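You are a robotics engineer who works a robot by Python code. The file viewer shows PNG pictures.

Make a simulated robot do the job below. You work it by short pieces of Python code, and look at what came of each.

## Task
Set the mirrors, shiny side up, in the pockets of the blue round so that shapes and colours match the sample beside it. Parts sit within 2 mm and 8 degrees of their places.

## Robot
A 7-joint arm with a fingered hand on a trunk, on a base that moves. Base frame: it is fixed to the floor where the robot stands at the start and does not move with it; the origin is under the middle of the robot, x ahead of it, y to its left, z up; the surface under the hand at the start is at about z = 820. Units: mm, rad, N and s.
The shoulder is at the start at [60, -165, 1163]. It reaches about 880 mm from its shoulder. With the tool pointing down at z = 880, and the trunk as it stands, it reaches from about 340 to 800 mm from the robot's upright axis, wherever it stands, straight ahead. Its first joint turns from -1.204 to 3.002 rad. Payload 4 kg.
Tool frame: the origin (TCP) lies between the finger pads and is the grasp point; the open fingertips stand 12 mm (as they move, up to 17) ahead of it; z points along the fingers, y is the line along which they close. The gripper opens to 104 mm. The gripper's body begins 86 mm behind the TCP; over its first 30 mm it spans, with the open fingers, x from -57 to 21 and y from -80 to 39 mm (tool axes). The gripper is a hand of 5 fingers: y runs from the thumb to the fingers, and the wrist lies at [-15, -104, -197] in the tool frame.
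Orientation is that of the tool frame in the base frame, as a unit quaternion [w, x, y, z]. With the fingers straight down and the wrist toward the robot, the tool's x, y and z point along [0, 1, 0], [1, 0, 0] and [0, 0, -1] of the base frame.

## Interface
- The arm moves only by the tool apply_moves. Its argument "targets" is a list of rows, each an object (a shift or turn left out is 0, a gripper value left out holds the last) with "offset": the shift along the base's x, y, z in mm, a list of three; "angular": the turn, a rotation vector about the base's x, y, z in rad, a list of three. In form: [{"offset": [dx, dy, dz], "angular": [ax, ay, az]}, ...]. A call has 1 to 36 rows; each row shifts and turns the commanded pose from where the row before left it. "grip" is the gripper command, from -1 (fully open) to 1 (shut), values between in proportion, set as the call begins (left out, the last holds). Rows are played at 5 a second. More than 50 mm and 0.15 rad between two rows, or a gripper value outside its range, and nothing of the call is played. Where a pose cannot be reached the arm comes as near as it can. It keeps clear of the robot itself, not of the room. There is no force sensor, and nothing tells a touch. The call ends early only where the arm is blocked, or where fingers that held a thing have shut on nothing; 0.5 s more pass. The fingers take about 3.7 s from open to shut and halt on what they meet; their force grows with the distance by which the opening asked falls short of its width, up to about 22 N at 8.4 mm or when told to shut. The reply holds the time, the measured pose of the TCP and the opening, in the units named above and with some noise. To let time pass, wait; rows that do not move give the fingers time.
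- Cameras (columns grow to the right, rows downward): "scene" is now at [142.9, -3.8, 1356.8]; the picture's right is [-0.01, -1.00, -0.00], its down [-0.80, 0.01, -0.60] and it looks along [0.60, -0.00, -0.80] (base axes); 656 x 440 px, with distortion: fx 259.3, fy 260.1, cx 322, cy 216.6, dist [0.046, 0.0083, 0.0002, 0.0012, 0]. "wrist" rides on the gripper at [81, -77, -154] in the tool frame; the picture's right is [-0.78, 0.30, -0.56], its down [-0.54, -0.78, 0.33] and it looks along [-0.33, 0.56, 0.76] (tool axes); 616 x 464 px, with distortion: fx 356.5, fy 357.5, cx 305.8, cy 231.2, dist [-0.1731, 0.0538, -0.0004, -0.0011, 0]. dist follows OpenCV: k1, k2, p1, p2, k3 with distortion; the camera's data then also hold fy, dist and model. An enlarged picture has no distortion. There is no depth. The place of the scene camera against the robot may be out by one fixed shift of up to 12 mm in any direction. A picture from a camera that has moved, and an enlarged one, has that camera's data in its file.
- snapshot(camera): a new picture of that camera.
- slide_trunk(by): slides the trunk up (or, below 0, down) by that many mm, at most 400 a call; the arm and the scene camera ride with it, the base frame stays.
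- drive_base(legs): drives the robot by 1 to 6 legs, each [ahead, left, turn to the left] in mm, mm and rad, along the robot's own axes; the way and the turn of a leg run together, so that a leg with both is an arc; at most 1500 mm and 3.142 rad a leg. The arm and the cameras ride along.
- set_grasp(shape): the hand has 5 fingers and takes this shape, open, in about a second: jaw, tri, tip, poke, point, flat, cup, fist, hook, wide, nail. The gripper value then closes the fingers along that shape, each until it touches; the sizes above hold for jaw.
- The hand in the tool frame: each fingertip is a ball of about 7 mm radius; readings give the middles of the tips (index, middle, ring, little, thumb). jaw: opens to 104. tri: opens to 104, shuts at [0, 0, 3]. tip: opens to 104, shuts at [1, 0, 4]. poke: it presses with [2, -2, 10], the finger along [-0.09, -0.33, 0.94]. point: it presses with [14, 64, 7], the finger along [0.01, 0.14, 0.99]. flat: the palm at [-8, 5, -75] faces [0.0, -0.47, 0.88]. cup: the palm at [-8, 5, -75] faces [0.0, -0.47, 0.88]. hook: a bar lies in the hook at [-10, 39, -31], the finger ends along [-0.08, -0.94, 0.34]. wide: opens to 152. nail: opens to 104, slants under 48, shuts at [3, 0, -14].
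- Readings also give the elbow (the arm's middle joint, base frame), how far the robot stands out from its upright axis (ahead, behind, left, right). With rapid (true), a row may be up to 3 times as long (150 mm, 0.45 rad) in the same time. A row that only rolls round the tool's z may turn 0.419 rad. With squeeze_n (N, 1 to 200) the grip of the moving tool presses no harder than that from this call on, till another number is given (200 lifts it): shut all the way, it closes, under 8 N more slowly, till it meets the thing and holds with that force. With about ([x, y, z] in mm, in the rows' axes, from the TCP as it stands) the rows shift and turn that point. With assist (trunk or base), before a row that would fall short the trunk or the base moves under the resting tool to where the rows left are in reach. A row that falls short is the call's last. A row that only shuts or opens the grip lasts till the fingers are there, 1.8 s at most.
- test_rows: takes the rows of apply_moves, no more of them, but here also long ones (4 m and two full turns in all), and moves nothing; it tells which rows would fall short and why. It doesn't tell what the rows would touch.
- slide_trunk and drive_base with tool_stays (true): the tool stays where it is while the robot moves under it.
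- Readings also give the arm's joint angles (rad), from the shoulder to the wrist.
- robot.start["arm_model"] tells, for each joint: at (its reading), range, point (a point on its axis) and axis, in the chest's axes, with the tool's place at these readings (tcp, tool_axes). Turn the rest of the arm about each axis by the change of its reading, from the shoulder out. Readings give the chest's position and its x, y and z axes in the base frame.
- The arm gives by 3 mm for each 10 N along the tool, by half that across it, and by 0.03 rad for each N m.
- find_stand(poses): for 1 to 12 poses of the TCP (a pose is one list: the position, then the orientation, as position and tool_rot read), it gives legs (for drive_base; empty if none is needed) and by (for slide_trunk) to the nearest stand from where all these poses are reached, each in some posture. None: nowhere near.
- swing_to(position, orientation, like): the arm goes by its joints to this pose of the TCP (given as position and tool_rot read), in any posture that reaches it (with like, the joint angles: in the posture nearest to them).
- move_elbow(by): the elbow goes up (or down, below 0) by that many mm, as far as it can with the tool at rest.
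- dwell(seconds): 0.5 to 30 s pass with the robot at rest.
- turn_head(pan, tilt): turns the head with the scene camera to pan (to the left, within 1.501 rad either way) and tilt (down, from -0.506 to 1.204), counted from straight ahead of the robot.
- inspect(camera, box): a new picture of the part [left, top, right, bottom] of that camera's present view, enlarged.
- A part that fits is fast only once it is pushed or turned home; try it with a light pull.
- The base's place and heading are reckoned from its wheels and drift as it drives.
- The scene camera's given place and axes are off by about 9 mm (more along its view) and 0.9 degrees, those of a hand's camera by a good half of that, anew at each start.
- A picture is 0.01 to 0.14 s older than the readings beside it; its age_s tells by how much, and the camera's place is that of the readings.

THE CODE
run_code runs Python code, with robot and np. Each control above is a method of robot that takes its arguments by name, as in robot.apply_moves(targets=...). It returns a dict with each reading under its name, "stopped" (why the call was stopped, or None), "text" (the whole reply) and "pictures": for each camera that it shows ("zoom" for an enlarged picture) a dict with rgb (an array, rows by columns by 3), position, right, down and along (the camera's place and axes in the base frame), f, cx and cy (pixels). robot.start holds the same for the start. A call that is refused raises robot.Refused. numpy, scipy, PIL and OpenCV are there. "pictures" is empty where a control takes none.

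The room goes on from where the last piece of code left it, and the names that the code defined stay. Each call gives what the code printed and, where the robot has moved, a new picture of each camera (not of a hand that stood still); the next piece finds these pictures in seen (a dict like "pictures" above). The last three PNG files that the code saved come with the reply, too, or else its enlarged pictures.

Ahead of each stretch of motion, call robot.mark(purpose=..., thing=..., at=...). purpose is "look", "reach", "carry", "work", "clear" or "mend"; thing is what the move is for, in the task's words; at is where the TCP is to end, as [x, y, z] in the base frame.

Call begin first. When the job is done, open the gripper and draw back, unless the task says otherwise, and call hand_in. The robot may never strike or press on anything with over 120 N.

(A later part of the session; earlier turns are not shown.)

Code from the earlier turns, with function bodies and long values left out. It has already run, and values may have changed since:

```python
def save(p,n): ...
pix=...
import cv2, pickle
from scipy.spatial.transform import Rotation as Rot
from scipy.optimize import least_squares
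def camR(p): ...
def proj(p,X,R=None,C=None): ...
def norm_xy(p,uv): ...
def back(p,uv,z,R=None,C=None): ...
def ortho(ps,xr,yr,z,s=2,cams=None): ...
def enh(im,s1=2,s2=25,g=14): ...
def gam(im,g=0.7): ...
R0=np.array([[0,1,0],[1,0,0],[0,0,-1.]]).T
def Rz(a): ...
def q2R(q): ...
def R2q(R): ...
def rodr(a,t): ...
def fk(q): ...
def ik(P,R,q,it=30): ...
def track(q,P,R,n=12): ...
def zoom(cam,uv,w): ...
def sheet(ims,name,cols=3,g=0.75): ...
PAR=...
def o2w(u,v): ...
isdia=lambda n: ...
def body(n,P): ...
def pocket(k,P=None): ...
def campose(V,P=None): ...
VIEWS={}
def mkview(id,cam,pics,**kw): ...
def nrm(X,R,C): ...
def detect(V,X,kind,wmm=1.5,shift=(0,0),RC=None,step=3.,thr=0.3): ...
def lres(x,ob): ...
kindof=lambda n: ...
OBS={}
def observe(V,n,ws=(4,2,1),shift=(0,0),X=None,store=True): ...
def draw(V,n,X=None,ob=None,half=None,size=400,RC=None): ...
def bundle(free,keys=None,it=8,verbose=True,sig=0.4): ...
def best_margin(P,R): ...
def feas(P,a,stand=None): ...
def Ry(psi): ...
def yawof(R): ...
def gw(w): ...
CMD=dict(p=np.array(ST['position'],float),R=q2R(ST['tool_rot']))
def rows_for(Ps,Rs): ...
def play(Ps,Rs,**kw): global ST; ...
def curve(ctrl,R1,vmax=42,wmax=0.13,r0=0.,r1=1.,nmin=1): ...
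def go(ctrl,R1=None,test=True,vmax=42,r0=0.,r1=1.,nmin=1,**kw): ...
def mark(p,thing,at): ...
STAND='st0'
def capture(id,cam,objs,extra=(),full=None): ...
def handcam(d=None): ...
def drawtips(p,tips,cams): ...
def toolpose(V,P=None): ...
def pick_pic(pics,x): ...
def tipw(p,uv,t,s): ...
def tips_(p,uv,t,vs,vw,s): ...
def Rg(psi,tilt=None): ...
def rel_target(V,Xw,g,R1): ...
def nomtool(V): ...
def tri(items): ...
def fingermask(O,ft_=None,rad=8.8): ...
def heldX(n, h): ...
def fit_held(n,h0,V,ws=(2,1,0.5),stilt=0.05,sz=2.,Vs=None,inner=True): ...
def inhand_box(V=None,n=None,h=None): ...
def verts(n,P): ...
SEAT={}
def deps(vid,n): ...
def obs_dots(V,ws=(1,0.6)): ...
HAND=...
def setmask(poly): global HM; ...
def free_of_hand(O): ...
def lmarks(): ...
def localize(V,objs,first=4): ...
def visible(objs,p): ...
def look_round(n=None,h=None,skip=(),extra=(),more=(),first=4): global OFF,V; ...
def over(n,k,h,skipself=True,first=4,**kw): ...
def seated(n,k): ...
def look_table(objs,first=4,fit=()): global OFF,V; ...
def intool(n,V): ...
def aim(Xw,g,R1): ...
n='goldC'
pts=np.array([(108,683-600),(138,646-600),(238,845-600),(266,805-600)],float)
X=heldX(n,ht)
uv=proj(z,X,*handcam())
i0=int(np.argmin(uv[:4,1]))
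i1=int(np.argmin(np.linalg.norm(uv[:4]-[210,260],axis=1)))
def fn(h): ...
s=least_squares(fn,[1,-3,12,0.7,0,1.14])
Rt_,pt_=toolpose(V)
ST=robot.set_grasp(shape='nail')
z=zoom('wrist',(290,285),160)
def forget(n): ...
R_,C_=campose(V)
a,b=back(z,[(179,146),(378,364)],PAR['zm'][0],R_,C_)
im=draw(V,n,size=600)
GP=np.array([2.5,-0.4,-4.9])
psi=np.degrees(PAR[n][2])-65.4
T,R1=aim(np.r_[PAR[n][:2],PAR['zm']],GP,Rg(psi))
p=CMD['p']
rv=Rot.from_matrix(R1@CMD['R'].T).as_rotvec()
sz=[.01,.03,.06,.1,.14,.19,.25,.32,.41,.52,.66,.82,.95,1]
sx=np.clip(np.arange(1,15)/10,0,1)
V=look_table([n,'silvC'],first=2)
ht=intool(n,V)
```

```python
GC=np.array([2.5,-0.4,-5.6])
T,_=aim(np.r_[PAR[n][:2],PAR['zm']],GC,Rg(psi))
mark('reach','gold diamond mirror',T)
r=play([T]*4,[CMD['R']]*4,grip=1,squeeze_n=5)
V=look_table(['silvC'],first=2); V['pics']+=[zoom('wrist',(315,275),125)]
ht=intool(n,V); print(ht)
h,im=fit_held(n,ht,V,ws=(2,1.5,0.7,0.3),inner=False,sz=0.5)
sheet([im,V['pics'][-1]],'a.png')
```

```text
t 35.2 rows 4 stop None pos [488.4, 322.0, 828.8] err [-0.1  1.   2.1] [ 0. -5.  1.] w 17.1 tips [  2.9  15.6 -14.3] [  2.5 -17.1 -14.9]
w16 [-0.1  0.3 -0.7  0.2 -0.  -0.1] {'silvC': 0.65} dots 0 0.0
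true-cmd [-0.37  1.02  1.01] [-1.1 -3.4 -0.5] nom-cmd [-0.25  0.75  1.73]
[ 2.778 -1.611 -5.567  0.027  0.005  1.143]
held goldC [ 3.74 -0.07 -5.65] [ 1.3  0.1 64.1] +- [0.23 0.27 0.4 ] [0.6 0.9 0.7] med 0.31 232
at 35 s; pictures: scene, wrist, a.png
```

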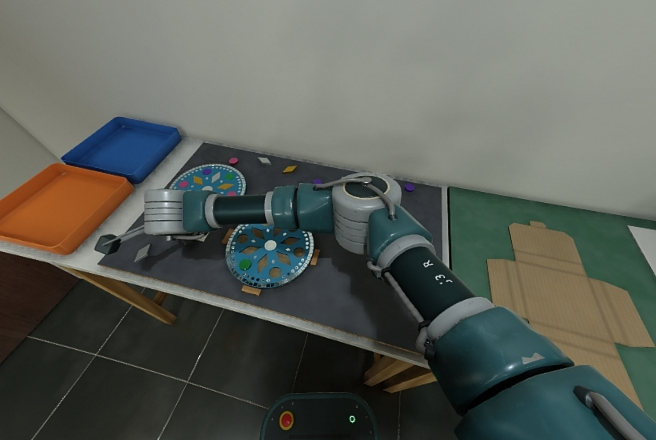

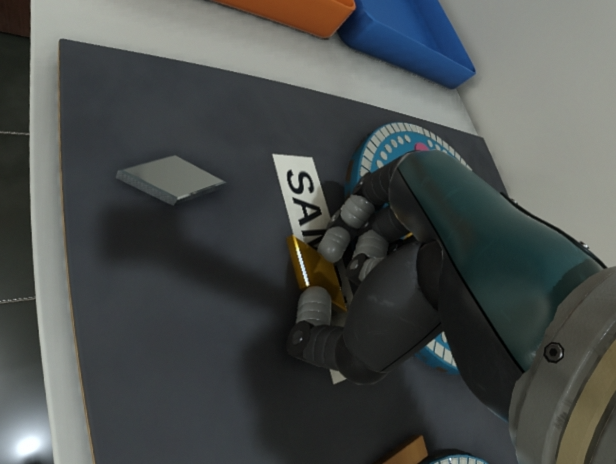

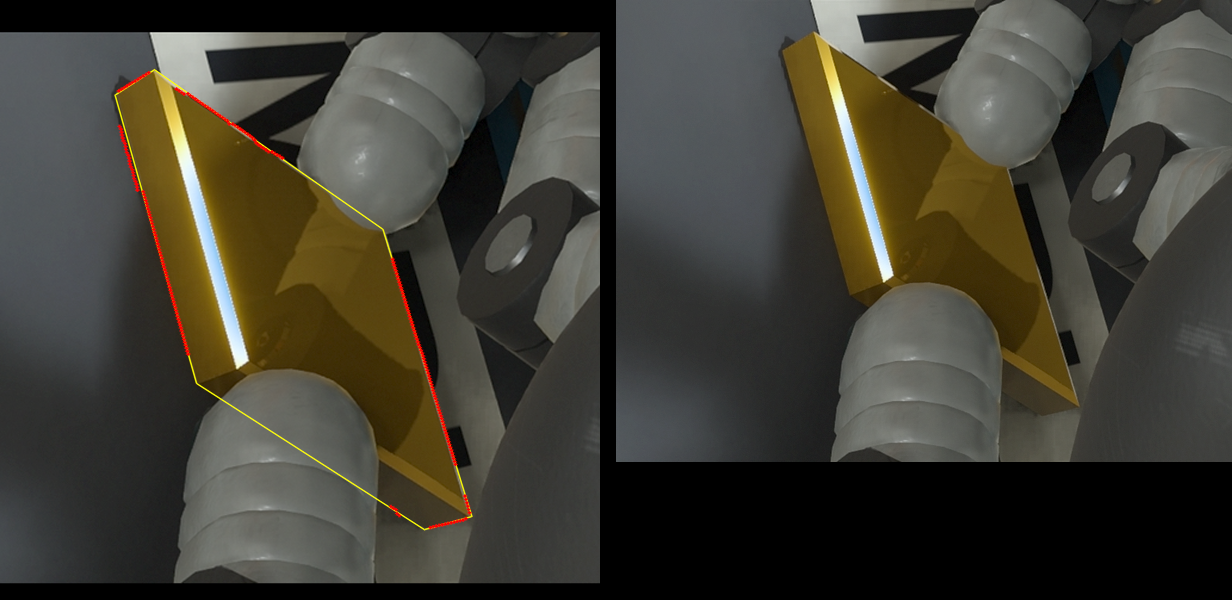

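```python
def quick_held(n,h,**kw):
    p=robot.snapshot(camera='wrist')['pictures']['wrist']
    Vq=dict(id='tmp',cam='wrist',R=camR(p),C=np.array(p['position'],float),stand=STAND,pics=[zoom('wrist',(315,275),125)],st=ST)
    return fit_held(n,h,Vq,ws=(2,1.,0.6,0.3),inner=False,**kw)
def place_pose(n,k,h,psi0,dz,tilt=None):
    """true tool pose that has the held piece dz above the rim of pocket k"""
    c,a=pocket(k); psi=psi0
    if isdia(n): psi=psi0+(np.degrees(a-h[5])-psi0+90)%180-90
    R1=Rg(psi,tilt); return c+[0,0,dz]-R1@h[:3],R1,psi
k=10
mark('carry','gold diamond mirror',pocket(k)[0])
p=CMD['p']
r=play([p+[0,0,z] for z in(3,10,18,24)],[CMD['R']]*4)
h1,im=quick_held(n,h)
sheet([im],'b.png')
assert np.abs(h1[:3]-h[:3]).max()<2 and np.abs(h1[3:]-h[3:]).max()<0.12
h=h1
P1,R1,psi=place_pose(n,k,h,39,6); T=P1-np.array([-1.7,0.9,1.1]); print(psi,T)
mark('carry','gold diamond mirror',T)
r=go([CMD['p']+[0,-10,15],T+[0,10,25],T],R1,vmax=36)
h,e,da,up=over(n,k,h,ws=(0.8,0.5,0.3))
```

```text
t 36.5 rows 4 stop None pos [487.2, 321.6, 851.7] err [-1.3  0.6  1. ] [ 0. -5.  1.] w 15.1 tips [  3.3  14.6 -12.9] [  2.5 -17.1 -14.9]
held goldC [ 3.74  0.11 -4.4 ] [ 0.2 -0.7 64.6] +- [0.3  0.37 0.57] [0.6 1.2 0.9] med 0.15 237
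39.79655789268537 [463.897  61.76  843.67 ]
t 39.5 rows 10 stop None pos [461.1, 62.8, 846.2] err [-2.8  1.   2.5] [-4. -1. -4.] w 15.1 tips [  3.3  14.6 -12.9] [  2.5 -17.1 -14.9]
w17 [-0.3 -0.8 -0.3 -0.3 -0.8 -0.5] {'P0': 0.13, 'P1': 0.17, 'P2': 0.12, 'P3': 0.17, 'P4': 0.13, 'P6': 0.13, 'P7': 0.08, 'P8': 0.14, 'P9': 0.06} dots 25 0.52
true-cmd [-2.89  0.38  1.78] [-1.6  1.2 -2.2] nom-cmd [-2.68  1.27  2.03]
held goldC [ 3.33  0.31 -3.9 ] [-1.2 -0.5 65.4] +- [0.33 0.4  0.62] [0.6 1.3 0.9] med 0.08 235
piece-pocket [-0.76 -0.69  6.19] up [-2.4 -1.3] yaw err 0.7
at 40 s; pictures: scene, wrist, b.png, a.png
```

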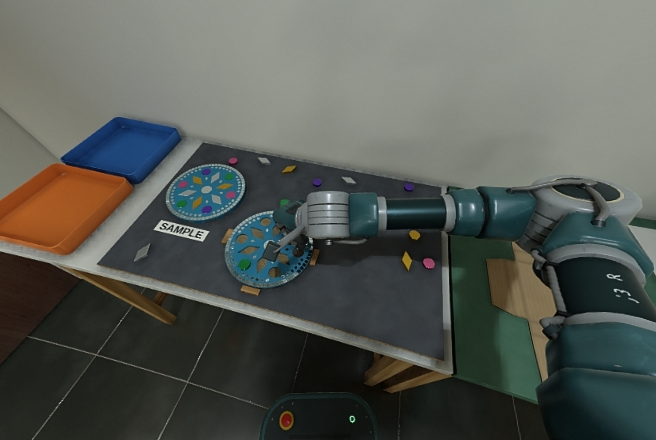

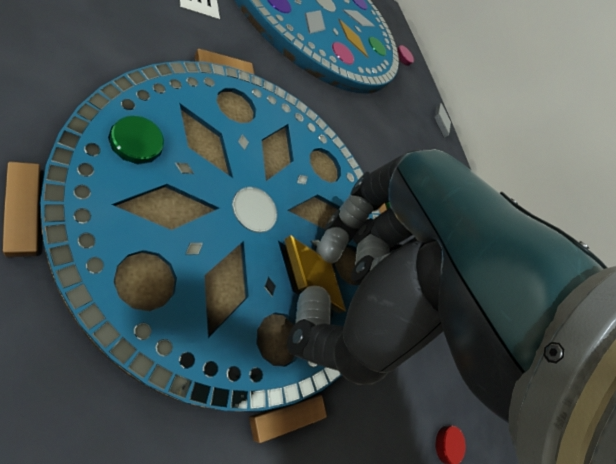

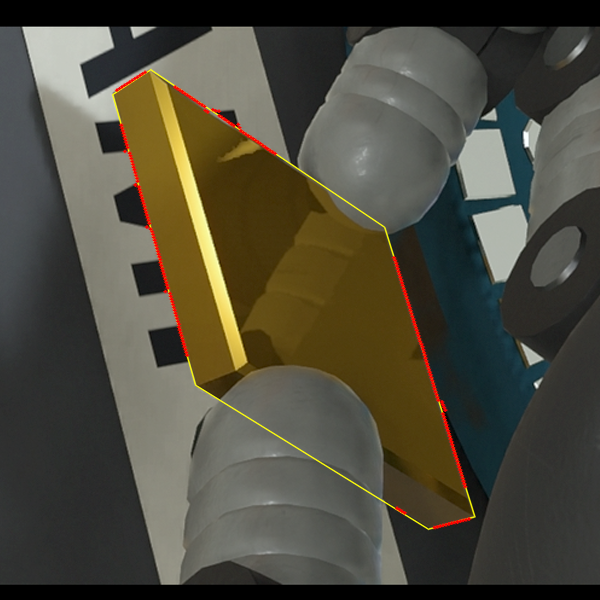

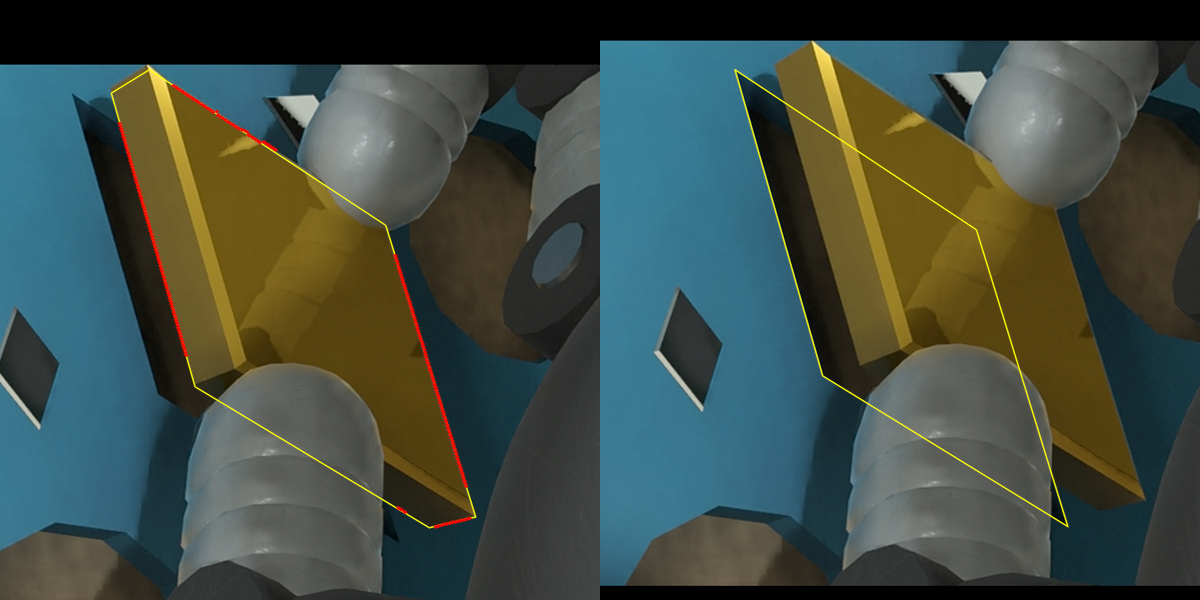

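```python
def over(n,k,h,first=4,ws=(0.8,0.5,0.3),**kw):
    V=look_round(skip=['P%d'%k],first=first); V['pics'].append(zoom('wrist',(315,275),125))
    Vq=dict(V); Vq['pics']=V['pics'][-1:]
    h,im=fit_held(n,h,Vq,inner=False,ws=ws,**kw)
    Rt_,pt_=toolpose(V); c,a=pocket(k); X=Rt_@h[:3]+pt_
    Rb=Rt_@Rot.from_rotvec([h[3],h[4],0]).as_matrix()@R0.T@Rz(h[5])
    da=(np.arctan2(Rb[1,0],Rb[0,0])-a+np.pi/2)%np.pi-np.pi/2
    B=heldX(n,h)@Rt_.T+pt_; B=B[:len(B)//3]; Pk=verts('P%d'%k,PAR)[:,:2].astype(np.float32)
    gap=min(cv2.pointPolygonTest(Pk,(float(b[0]),float(b[1])),True) for b in B)
    print('piece-pocket',(X-c).round(2),'up',np.degrees(Rb[:2,2]).round(1),'yaw err',np.degrees(da).round(2) if isdia(n) else '-','least gap %.2f'%gap)
    sheet([im,draw(Vq,'P%d'%k,size=600)],'a.png')
    return h,X-c,(da if isdia(n) else 0),Rb[:,2],gap
def correct(h,e,da,up,dz,level=0.5):
    dR=Rot.from_rotvec(level*np.cross(up,[0,0,1])+[0,0,-da]).as_matrix(); g=CMD['R']@h[:3]
    return CMD['p']-e+[0,0,dz]+g-dR@g, dR@CMD['R']
T,R1=correct(h,e,da,up,0.3)
mark('carry','gold diamond mirror',T)
r=go([T+[0,0,3],T],R1,vmax=8)
h,e,da,up,gap=over(n,k,h,first=2,ws=(0.25,0.2),sz=0.5)
```

```text
t 40.6 rows 3 stop None pos [465.4, 63.9, 840.3] err [0.9 1.5 2.5] [ 2. -1. -0.] w 15.1 tips [  3.3  14.6 -12.9] [  2.5 -17.1 -14.9]
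w18 [ 1.3 -0.6  0.6 -0.7 -1.1 -0.6] {'P0': 0.12, 'P1': 0.18, 'P2': 0.11, 'P3': 0.19, 'P4': 0.11, 'P6': 0.08, 'P7': 0.07, 'P8': 0.13, 'P9': 0.11} dots 25 0.57
true-cmd [-1.95  0.48  1.92] [ 2.3 -0.9  1.1] nom-cmd [-3.42  1.27  1.18]
held goldC [ 3.56  0.34 -4.06] [ 0.  -1.4 64.3] +- [0.2  0.25 0.38] [0.6 0.9 0.6] med 0.12 237
piece-pocket [0.8  0.28 0.6 ] up [-0.9  0.6] yaw err -0.97 least gap -0.58
at 41 s; pictures: scene, wrist, a.png
```

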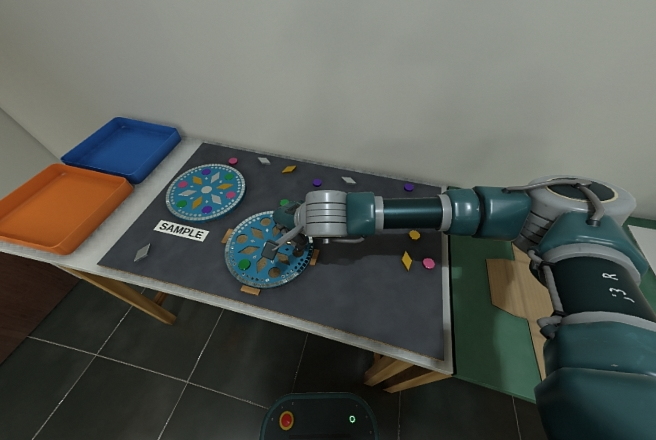

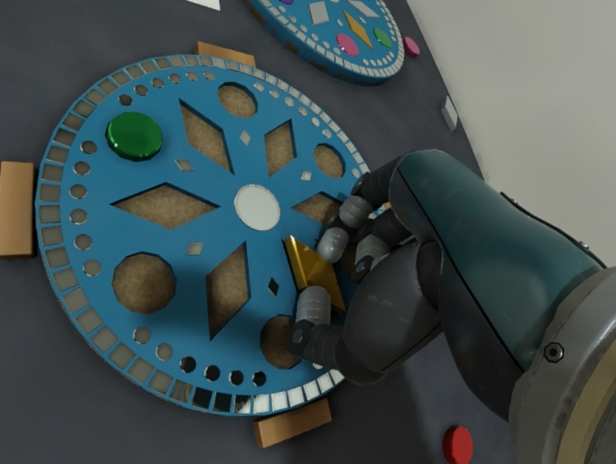

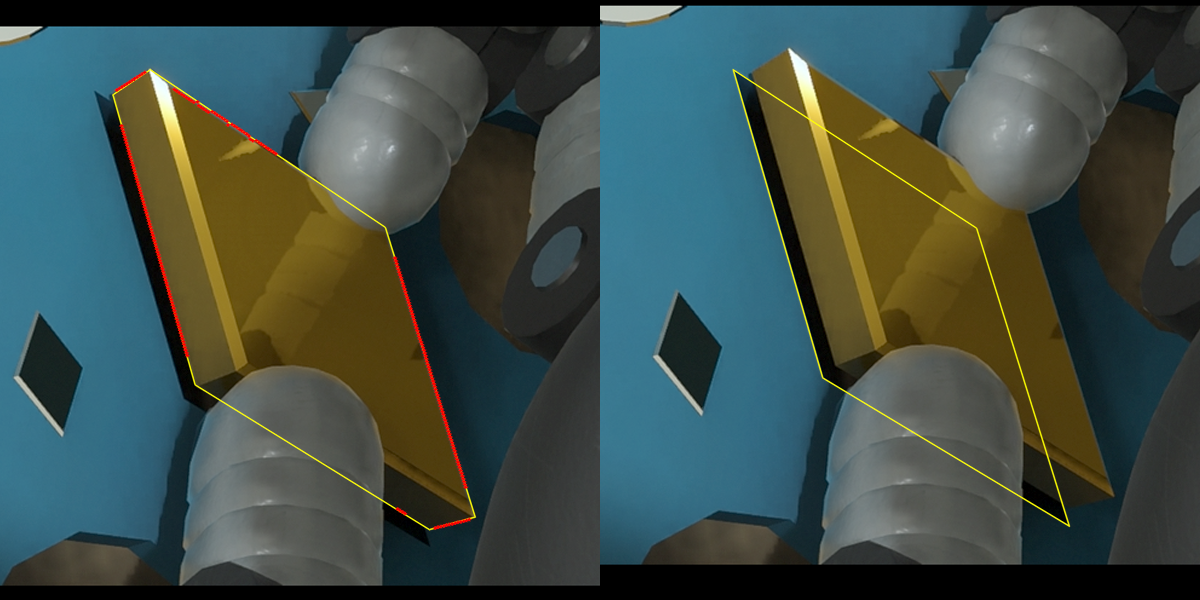

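```python
def all_edges(n,h,V,w,wi=0.3):
    RC=handcam(); X=heldX(n,h); k=len(X)//3; ft_=np.array(V['st']['fingertips'])
    ob=detect(V,X,'hull',w,RC=RC,thr=0.5); m=fingermask(ob[2],ft_,8.6); ob=tuple(a[m] for a in ob)
    x=nrm(X,*RC); xt=x[2*k:].mean(0); dn=x[:k].mean(0)-xt; dn/=np.linalg.norm(dn)
    for off in((k,2*k) if wi else ()):
        o2=detect(V,X[off:off+k],'hull',wi,RC=RC,thr=0.95)
        if o2 is None: continue
        e=x[o2[1]+off]-x[o2[0]+off]; nn=e[:,::-1]*[1,-1]/np.linalg.norm(e,axis=1)[:,None]; nn*=np.sign(((o2[2]-xt)*nn).sum(1))[:,None]
        m=fingermask(o2[2],ft_,8.6)&(nn@dn>0.15)
        ob=(np.r_[ob[0],o2[0][m]+off],np.r_[ob[1],o2[1][m]+off],np.r_[ob[2],o2[2][m]])
    return ob
cal=[('goldC','w14'),('goldC','w15'),('silvC','w15'),('silvC','w10'),('silvC','w14')]
for it in range(2):
    data=[]
    for m,vid in cal:
        ht=intool(m,VIEWS[vid]); data.append((m,ht,all_edges(m,ht,VIEWS[vid],0.3,0.4)))
    def fn(d):
        PAR['dia']=d[:5].copy(); out=[]
        for i,(m,ht,ob) in enumerate(data):
            hh=ht.copy(); hh[[0,1,5]]+=d[5+3*i:8+3*i]; out.append(lres(nrm(heldX(m,hh),*handcam()),ob)*1800)
        return np.concatenate(out)
    s=least_squares(fn,np.r_[PAR['dia'],np.zeros(15)],loss='cauchy',f_scale=0.5); PAR['dia']=s.x[:5].copy(); print(s.x,np.median(np.abs(s.fun)))
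def refine(n,h,Vq,sz=1.,stilt=0.05,ws=(0.3,0.22)):
    h=h.copy(); h0=h.copy(); RC=handcam(); f=Vq['pics'][0]['f']
    for w in ws:
        ob=all_edges(n,h,Vq,w,w+0.05)
        def fn(h):
            r=lres(nrm(heldX(n,h),*RC),ob)*f; c=0.7; r=np.sign(r)*c*np.sqrt(np.log1p((r/c)**2))
            return np.r_[r/0.5*np.sqrt(40/len(r)),(h[3:5]-h0[3:5])/stilt,(h[2]-h0[2])/sz,(h[5]-h0[5])*(1 if isdia(n) else 1000)]
        s=least_squares(fn,h,x_scale=[1,1,1,.05,.05,.05]); h=s.x
    sd=np.sqrt(np.diag(np.linalg.inv(s.jac.T@s.jac)))
    print('refined',h[:3].round(2),np.degrees(h[3:]).round(1),'+-',sd[:3].round(2),np.degrees(sd[3:]).round(1),'med',np.median(np.abs(lres(nrm(heldX(n,h),*RC),ob)*f)).round(2),len(ob[0]))
    return h,draw(Vq,n,heldX(n,h),ob,size=600,RC=RC)
ims=[]
for vid in('w14','w15'):
    ht=intool('goldC',VIEWS[vid]); print(ht[:3],np.degrees(ht[3:])); refine('goldC',ht,VIEWS[vid])
for vid in('w17','w18'):
    hh,im=refine(n,h,VIEWS[vid]); ims.append(im)
sheet(ims,'a.png')
```

```text
[25.085 11.554  7.381  0.816  0.867 -0.058  0.08   0.002 -0.092  0.138  0.004  0.009  0.207  0.006 -0.005  0.175  0.006 -0.044  0.197  0.006] 0.16333777681336314
[25.091 11.557  7.319  0.83   0.808 -0.067  0.084  0.002 -0.064  0.144  0.003  0.004  0.215  0.006 -0.01   0.185  0.006 -0.046  0.201  0.006] 0.14745780028939115
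[-0.209  1.331 35.617] [ 0.965 -0.391 70.885]
refined [-0.18  1.32 35.4 ] [ 1.  -0.4 71. ] +- [0.12 0.12 0.25] [0.2 0.3 0.2] med 0.13 576
[ 3.932 -0.694 -4.702] [ 1.615  0.233 65.443]
refined [ 3.94 -0.64 -4.84] [ 1.7  0.3 65.6] +- [0.13 0.13 0.22] [0.2 0.2 0.2] med 0.3 640
refined [ 3.45  0.26 -4.21] [-1.   0.2 65.9] +- [0.13 0.13 0.23] [0.3 0.3 0.3] med 0.12 470
refined [ 3.7   0.2  -4.47] [-0.3 -0.3 65.2] +- [0.11 0.11 0.2 ] [0.3 0.3 0.3] med 0.06 466
at 41 s; pictures: a.png
```

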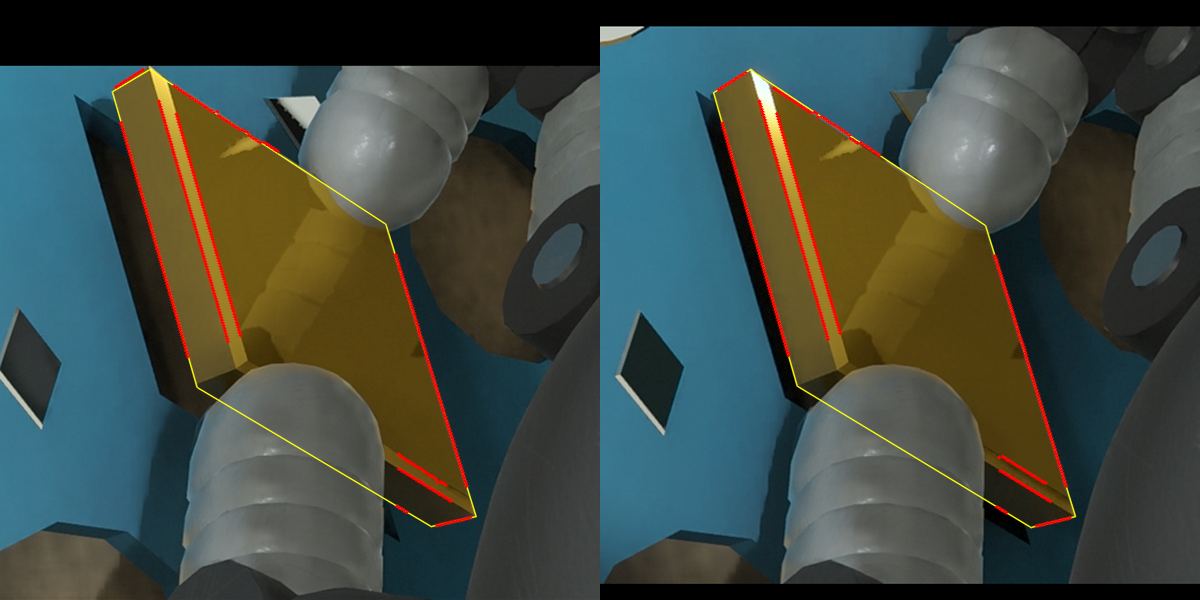

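```python
def status(n,k,h,V):
    Rt_,pt_=toolpose(V); c,a=pocket(k); X=Rt_@h[:3]+pt_
    Rb=Rt_@Rot.from_rotvec([h[3],h[4],0]).as_matrix()@R0.T@Rz(h[5])
    da=(np.arctan2(Rb[1,0],Rb[0,0])-a+np.pi/2)%np.pi-np.pi/2
    B=heldX(n,h)@Rt_.T+pt_; B=B[:len(B)//3]; Pk=verts('P%d'%k,PAR)[:,:2].astype(np.float32)
    gap=min(cv2.pointPolygonTest(Pk,(float(b[0]),float(b[1])),True) for b in B)
    print('piece-pocket',(X-c).round(2),'up',np.degrees(Rb[:2,2]).round(1),'yaw err',np.degrees(da).round(2) if isdia(n) else '-','least gap %.2f'%gap)
    return X-c,(da if isdia(n) else 0),Rb[:,2],gap
def over(n,k,h,first=4,coarse=True):
    V=look_round(skip=['P%d'%k],first=first); V['pics'].append(zoom('wrist',(315,275),125))
    Vq=dict(V); Vq['pics']=V['pics'][-1:]
    if coarse: h,im=fit_held(n,h,Vq,inner=False,ws=(0.6,0.4,0.3),sz=1)
    h,im=refine(n,h,Vq)
    sheet([im,draw(Vq,'P%d'%k,size=600)],'a.png')
    return (h,)+status(n,k,h,V)
h=hh; e,da,up,gap=status(n,k,h,V)
T,R1=correct(h,e,da,up,0.1,level=0)
mark('carry','gold diamond mirror',T)
r=play([T+[0,0,0.5],T],[R1,R1])
h,e,da,up,gap=over(n,k,h,first=2,coarse=False)
if gap>0.05:
    mark('clear','gold diamond mirror',T)
    r=play([T],[CMD['R']],grip=gw(29))
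    sheet([zoom('wrist',(315,275),135)],'b.png')
```

```text
piece-pocket [0.6  0.3  1.01] up [-0.5 -0.5] yaw err -0.03 least gap -0.14
t 41.1 rows 2 stop None pos [462.8, 63.8, 838.5] err [-1.1  1.7  1.6] [ 2. -1. -1.] w 15.1 tips [  3.3  14.6 -12.9] [  2.5 -17.1 -14.9]
w19 [-0.5 -1.2 -0.2 -1.1  1.1 -0.4] {'P0': 0.11, 'P1': 0.14, 'P2': 0.1, 'P3': 0.16, 'P4': 0.1, 'P6': 0.09, 'P7': 0.06, 'P8': 0.15, 'P9': 0.1} dots 25 0.55
true-cmd [-1.33  1.16  1.45] [ 2.4 -1.3  0.7] nom-cmd [-0.63  2.61  1.77]
refined [ 3.72  0.14 -4.55] [-0.7 -0.  65.3] +- [0.12 0.12 0.21] [0.3 0.3 0.3] med 0.07 445
piece-pocket [ 0.57  0.66 -0.29] up [-0.6 -0.9] yaw err 0.05 least gap -0.35
at 41 s; pictures: scene, wrist, a.png
```

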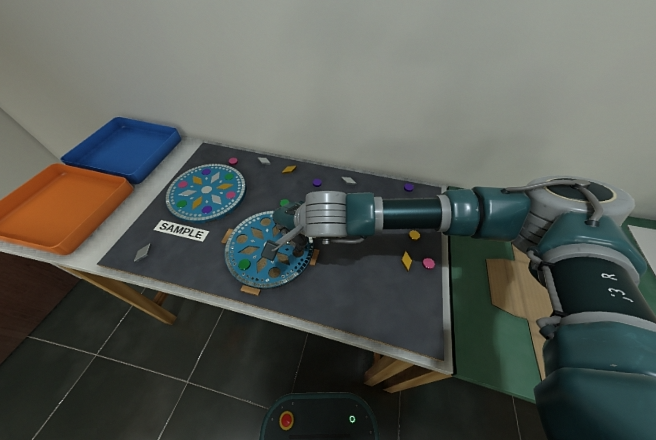

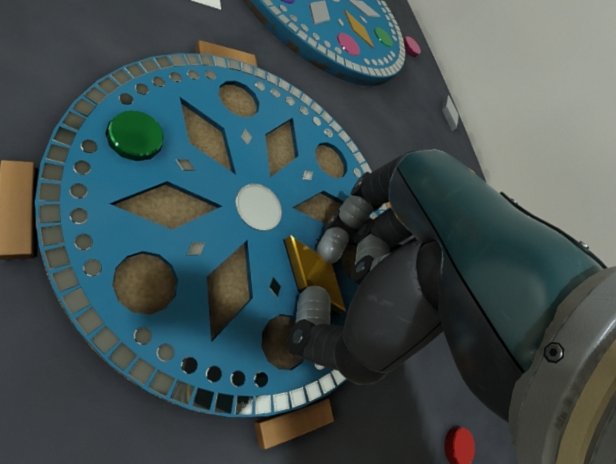

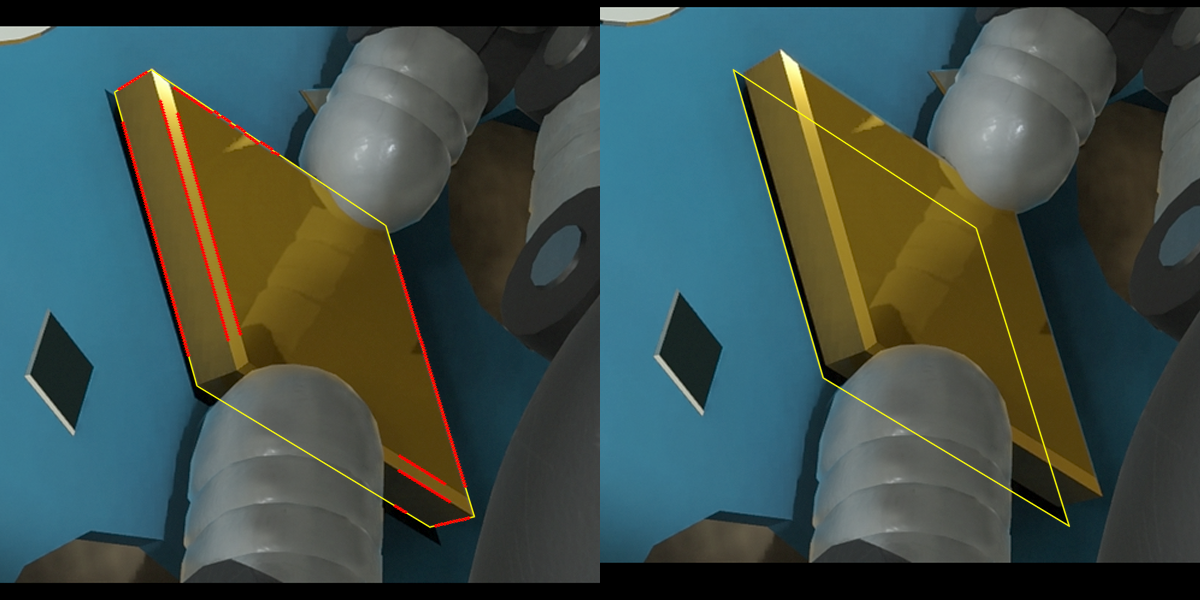

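```python
T=CMD['p']+[-0.5,-0.65,0.15]
mark('carry','gold diamond mirror',T)
r=play([T],[CMD['R']])
h,e,da,up,gap=over(n,k,h,first=2,coarse=False)
if gap>0.05:
    mark('clear','gold diamond mirror',T)
    r=play([T],[CMD['R']],grip=gw(29))
    sheet([zoom('wrist',(315,275),135)],'b.png')
```

```text
t 41.6 rows 1 stop None pos [462.1, 63.9, 838.4] err [-1.3  2.5  1.4] [ 2. -1. -1.] w 15.1 tips [  3.3  14.6 -12.9] [  2.5 -17.1 -14.9]
w20 [-0.6 -0.2 -0.  -0.7  0.1  0.6] {'P0': 0.1, 'P1': 0.19, 'P2': 0.1, 'P3': 0.21, 'P4': 0.11, 'P6': 0.06, 'P7': 0.08, 'P8': 0.15, 'P9': 0.1} dots 25 0.56
true-cmd [-2.02  0.96  1.8 ] [ 2.2 -0.7  0.6] nom-cmd [-1.39  1.25  1.85]
refined [ 4.2  -0.36 -5.32] [-0.8  0.8 66.2] +- [0.14 0.14 0.24] [0.3 0.3 0.3] med 0.23 450
piece-pocket [-1.32 -0.14  0.98] up [-0.2 -1.7] yaw err 0.99 least gap -1.12
at 42 s; pictures: scene, wrist, a.png
```

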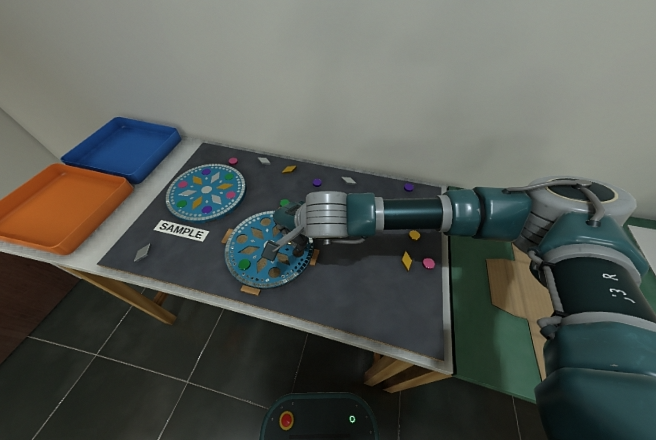

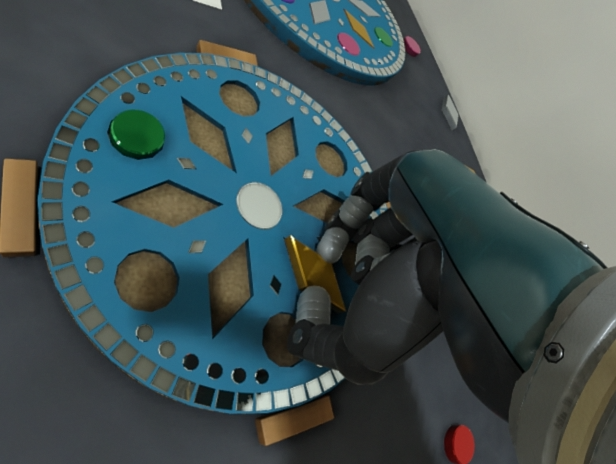

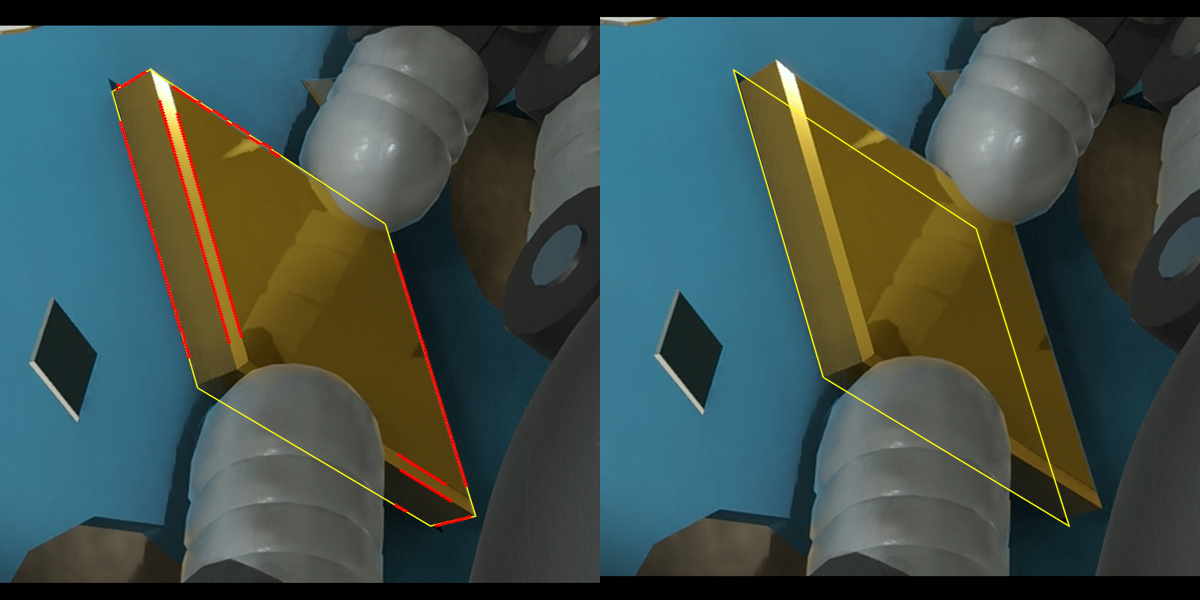

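```python
h=np.r_[3.7,0.16,-4.5,np.radians([-0.6,0,65.3])]
e,da,up,gap=status(n,k,h,V)
T=CMD['p']+[0.45,0.15,-0.2]
mark('carry','gold diamond mirror',T)
r=play([T]*3,[CMD['R']]*3)
V=look_round(skip=['P%d'%k],first=2); e,da,up,gap=status(n,k,h,V)
z0=zoom('wrist',(315,275),135)
if gap>0.05:
    mark('clear','gold diamond mirror',T)
    r=play([T],[CMD['R']],grip=gw(29))
sheet([z0,zoom('wrist',(315,275),135)],'b.png')
```

```text
piece-pocket [-0.59 -0.19  0.16] up [-0.6 -0.9] yaw err 0.07 least gap -0.08
t 42.3 rows 3 stop None pos [462.8, 62.6, 838.5] err [-1.1  1.   1.7] [ 2. -1. -1.] w 15.1 tips [  3.3  14.6 -12.9] [  2.5 -17.1 -14.9]
w21 [ 0.6 -0.1  0.5 -0.9 -1.8  0.1] {'P0': 0.08, 'P1': 0.15, 'P2': 0.11, 'P3': 0.22, 'P4': 0.11, 'P6': 0.06, 'P7': 0.08, 'P8': 0.14, 'P9': 0.06} dots 25 0.53
true-cmd [-1.5   0.8   1.77] [ 2.4 -1.   0.7] nom-cmd [-2.37  1.02  1.07]
piece-pocket [ 0.38 -0.21 -0.08] up [-0.6 -0.9] yaw err 0.08 least gap 0.10
t 43.8 rows 1 stop None pos [462.6, 62.8, 838.3] err [-1.3  1.2  1.5] [ 2. -1. -1.] w 29.7 tips [  1.8  23.  -14.7] [  2.1 -22.5 -14.8]
at 44 s; pictures: scene, wrist, b.png
```

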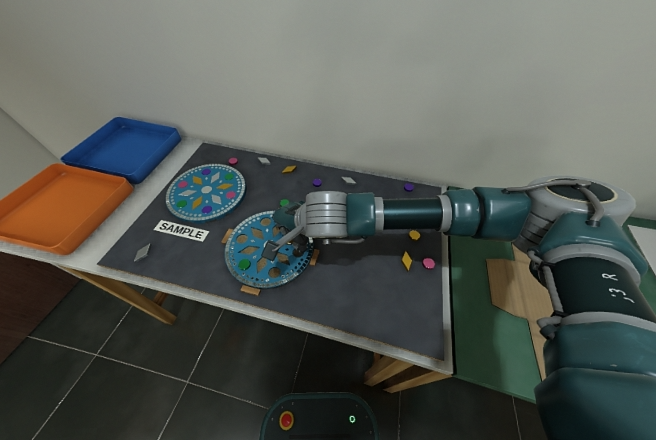

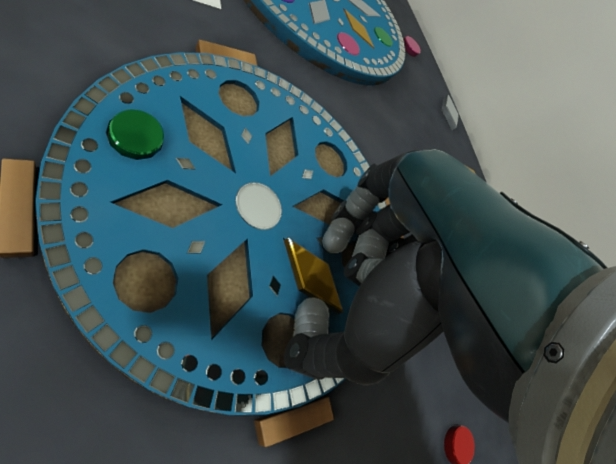

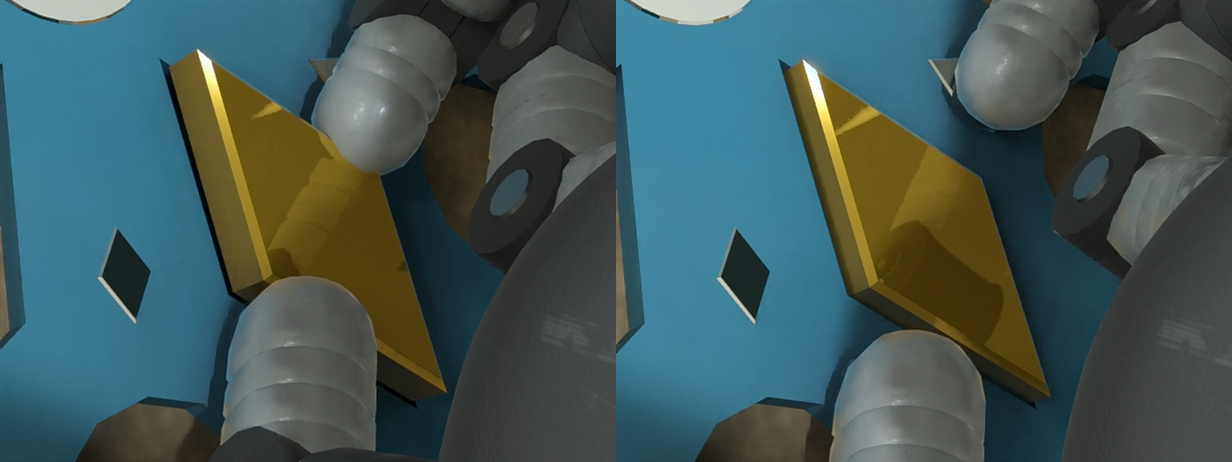

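```python
seated('goldC',10)
NAME=lambda n:{'gold':'gold diamond mirror','silv':'silver diamond mirror','gree':'green round mirror','purp':'purple round mirror','pink':'pink round mirror'}[n[:4]]
OFF0=np.array([-1.8,0.9,1.3])
def loose(): return [m for m in pix if m not in SEAT]
def near_loose(n,d=170): return [m for m in loose() if m!=n and np.linalg.norm(PAR[m][:2]-PAR[n][:2])<d]
def to_hover(n,psi,tilt=None,dz=17,up=45,mid=None,**kw):
    R1=Rg(psi,tilt); T=np.r_[PAR[n][:2],PAR['zm'][0]+dz]-R1@GC-OFF0
    mark('reach',NAME(n),T-[0,0,dz])
    c=[CMD['p']+[0,0,up*0.7],CMD['p']+[0,0,up]]+(mid or [])+[T+[0,0,up],T]
    r=go(c,R1,grip=gw(31 if isdia(n) else 35),r0=0.1,**kw)
    V=look_table([n]+near_loose(n),first=4)
    ht=intool(n,V); print('in tool',ht[:3].round(2),np.degrees(ht[3:]).round(1))
    sheet([draw(V,m,size=500) for m in [n]+near_loose(n) if (V['id'],m) in OBS],'a.png')
    return V,ht
n='goldB'; k=2; psi=np.degrees(PAR[n][2])-65.3; print(psi)
V,ht=to_hover(n,psi)
```

```text
-70.36911114894737
t 47.9 rows 18 stop None pos [408.2, -204.1, 845.7] err [ 0.4 -0.   2.4] [-2. -2. -1.] w 30.7 tips [  2.3  22.9 -13.3] [  2.1 -22.5 -14.8]
w22 [ 2.2  1.2 -0.5 -0.9 -4.2 -3.8] {'goldB': 1.33, 'yellow': 0.65} dots 0 0.0
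true-cmd [1.47 1.18 1.43] [-2.4 -5.1 -2.5] nom-cmd [-0.98 -0.04  2.02]
in tool [-0.72 -1.76 11.49] [ 1.8 -0.2 65.4]
at 48 s; pictures: scene, wrist, a.png
```

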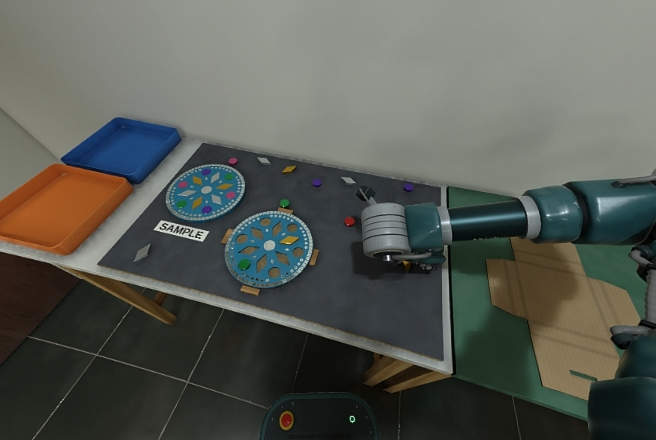

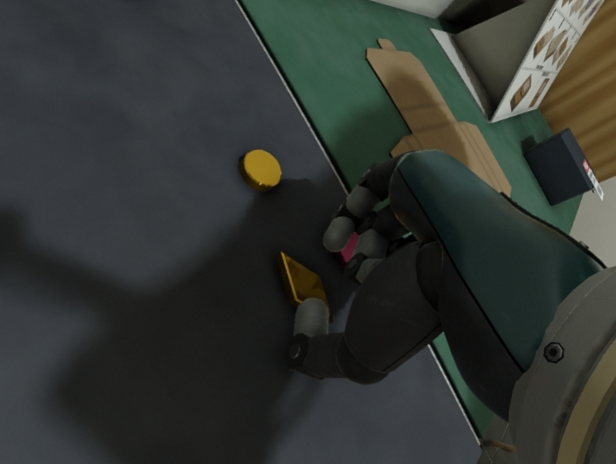

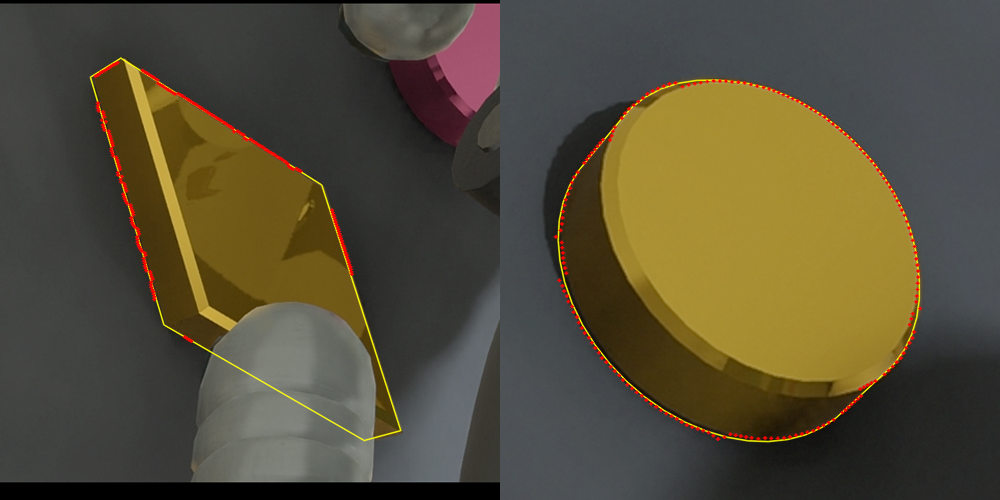

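```python
def descend(n,psi,tilt=None,g=None):
    g=GC if g is None else g
    T,R1=aim(np.r_[PAR[n][:2],PAR['zm']],g,Rg(psi,tilt))
    mark('reach',NAME(n),T)
    r=go([np.r_[T[:2],CMD['p'][2]-4],T+[0,0,5],T],R1,vmax=14,r1=0.7)
    V=look_table([n]+near_loose(n),first=2)
    ht=intool(n,V); print('in tool',ht[:3].round(2),np.degrees(ht[3:]).round(1))
    return V,ht
def pinch(n,psi,ht,tilt=None,g=None):
    global V
    g=GC if g is None else g
    T,_=aim(np.r_[PAR[n][:2],PAR['zm']],g,Rg(psi,tilt))
    mark('reach',NAME(n),T)
    r=play([T]*4,[CMD['R']]*4,grip=1,squeeze_n=5)
    h=ht.copy(); h[:3]=g
    h,im=quick_held(n,h,sz=0.7)
    sheet([im],'b.png',g=0.6)
    return h
hh,im=refine(n,ht,V,sz=2)
V,ht=descend(n,psi,g=GC+[0,0,0.4])
hh,im2=refine(n,ht,V,sz=2)
sheet([im,im2],'a.png')
assert np.abs(ht[:3]-GC).max()<2.2 and abs(hh[2]-ht[2])<1.2
h=pinch(n,psi,ht)
```

```text
refined [-0.83 -1.98 11.07] [ 2.  -0.2 65.2] +- [0.12 0.13 0.24] [0.4 0.4 0.3] med 0.12 414
t 49.1 rows 4 stop None pos [403.9, -203.4, 828.3] err [-0.7  1.   1.7] [-0.  4.  1.] w 31.1 tips [  2.3  22.9 -13.3] [  2.1 -22.5 -14.8]
w23 [ 1.2  1.  -2.  -1.2 -4.9 -4.3] {'goldB': 1.06, 'yellow': 0.38} dots 0 0.0
true-cmd [0.91 2.35 0.87] [-0.4 -2.8 -2.6] nom-cmd [-0.56  1.28  2.98]
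in tool [ 2.62  0.89 -5.73] [ 1.4  0.1 65.3]
refined [ 2.55  0.92 -5.79] [ 1.3  0.3 65.1] +- [0.1  0.11 0.17] [0.2 0.2 0.2] med 0.12 624
t 50.4 rows 4 stop None pos [403.8, -203.7, 829.0] err [-1.3  1.8  2.3] [-2.  4.  1.] w 16.7 tips [  3.2  15.3 -14.4] [  2.7 -17.5 -15.2]
held goldB [ 3.36 -0.1  -5.63] [ 1.1  0.4 66.3] +- [0.24 0.29 0.45] [0.5 0.8 0.6] med 0.06 247
at 50 s; pictures: scene, wrist, a.png, b.png
```

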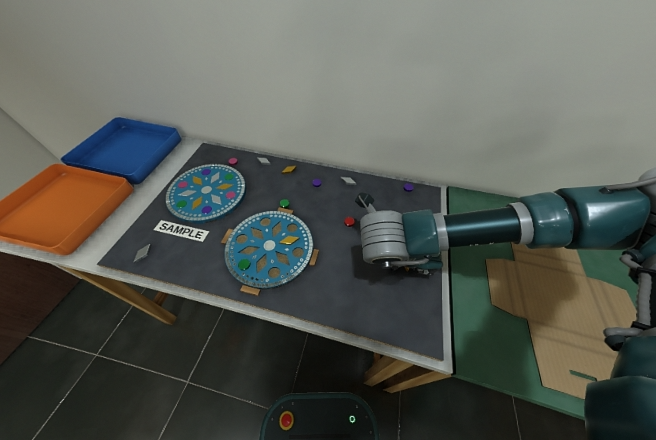

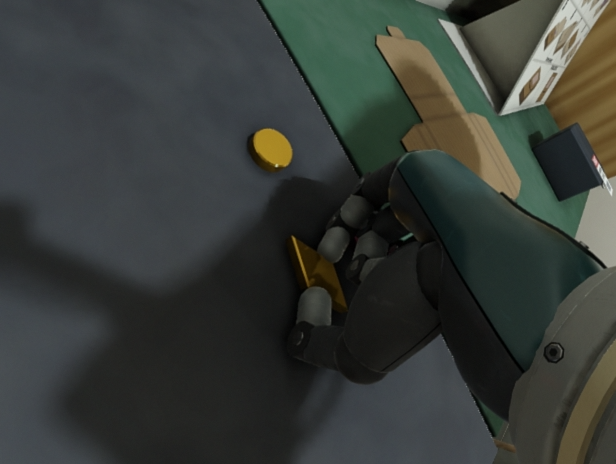

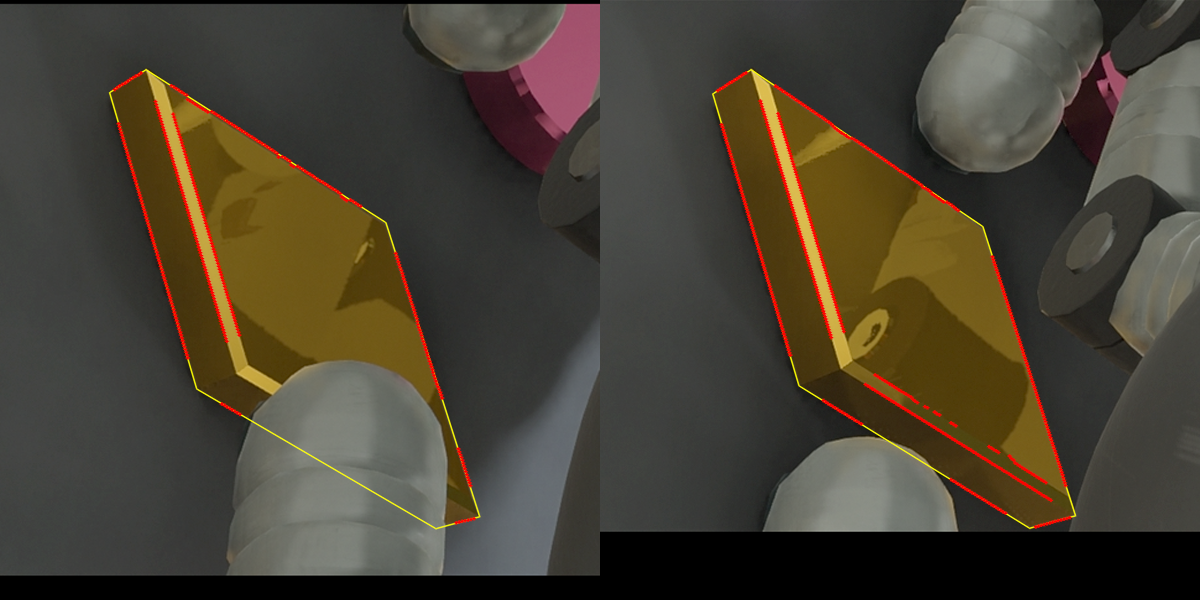

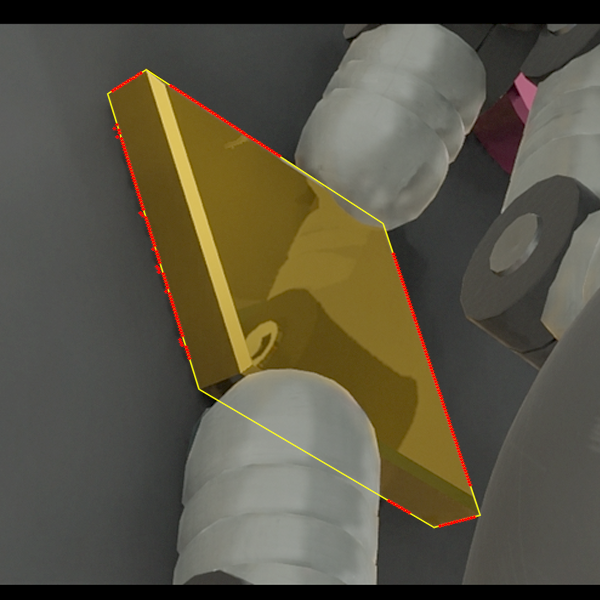

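```python
def carry(n,k,h,psi0,dz=4.5,tilt=2.2,away=(0,0),up=22):
    P1,R1,psi=place_pose(n,k,h,psi0,dz,tilt); T=P1-OFF0; p=CMD['p'].copy(); R=CMD['R']
    pre=[p+[0,0,z] for z in(3,10,18)]
    CMD['p']=pre[-1]
    Ps,Rs=curve([pre[-1]+[away[0],away[1],up],T+[0,0,up+8],T],R1,vmax=38)
    CMD['p']=p
    Ps=pre+list(Ps); Rs=[R]*3+Rs
    tx=robot.test_rows(targets=rows_for(Ps,Rs))['text']
    if 'every row is in reach' not in tx: raise RuntimeError(tx)
    mark('carry',NAME(n),T-[0,0,dz]); print('psi',psi)
    play(Ps,Rs)
    h1,im=quick_held(n,h+[0,0,0.8,0,0,0])
    return over(n,k,h1)
h,e,da,up,gap=carry(n,k,h,-21)
```

```text
psi -21.936867902681627
t 54.0 rows 16 stop None pos [481.9, 141.2, 842.5] err [-0.7  1.4  1.7] [-5. -4.  3.] w 14.5 tips [  2.4  14.4 -13.1] [  2.7 -17.5 -15.2]
held goldB [ 3.55 -0.19 -4.98] [ 0.1  0.  67.1] +- [0.31 0.37 0.59] [0.6 1.  0.8] med 0.14 244
w24 [ 0.  -0.1 -1.1  0.4 -1.9  0.6] {'P1': 0.13, 'P3': 0.09, 'P4': 0.1, 'P6': 0.1, 'P8': 0.18, 'P9': 0.29} dots 17 0.56
true-cmd [-0.51  2.08  1.87] [-2.9 -2.5  2.3] nom-cmd [-0.91  2.12  2.91]
held goldB [ 3.55 -0.19 -4.99] [ 0.1  0.  67.1] +- [0.28 0.33 0.53] [0.6 0.9 0.7] med 0.14 244
refined [ 3.42 -0.03 -4.73] [ 0.5 -0.4 66.7] +- [0.12 0.13 0.23] [0.3 0.3 0.3] med 0.08 437
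piece-pocket [1.39 1.21 4.16] up [-1.6  1.2] yaw err 0.55 least gap -0.56
at 54 s; pictures: scene, wrist, a.png
```

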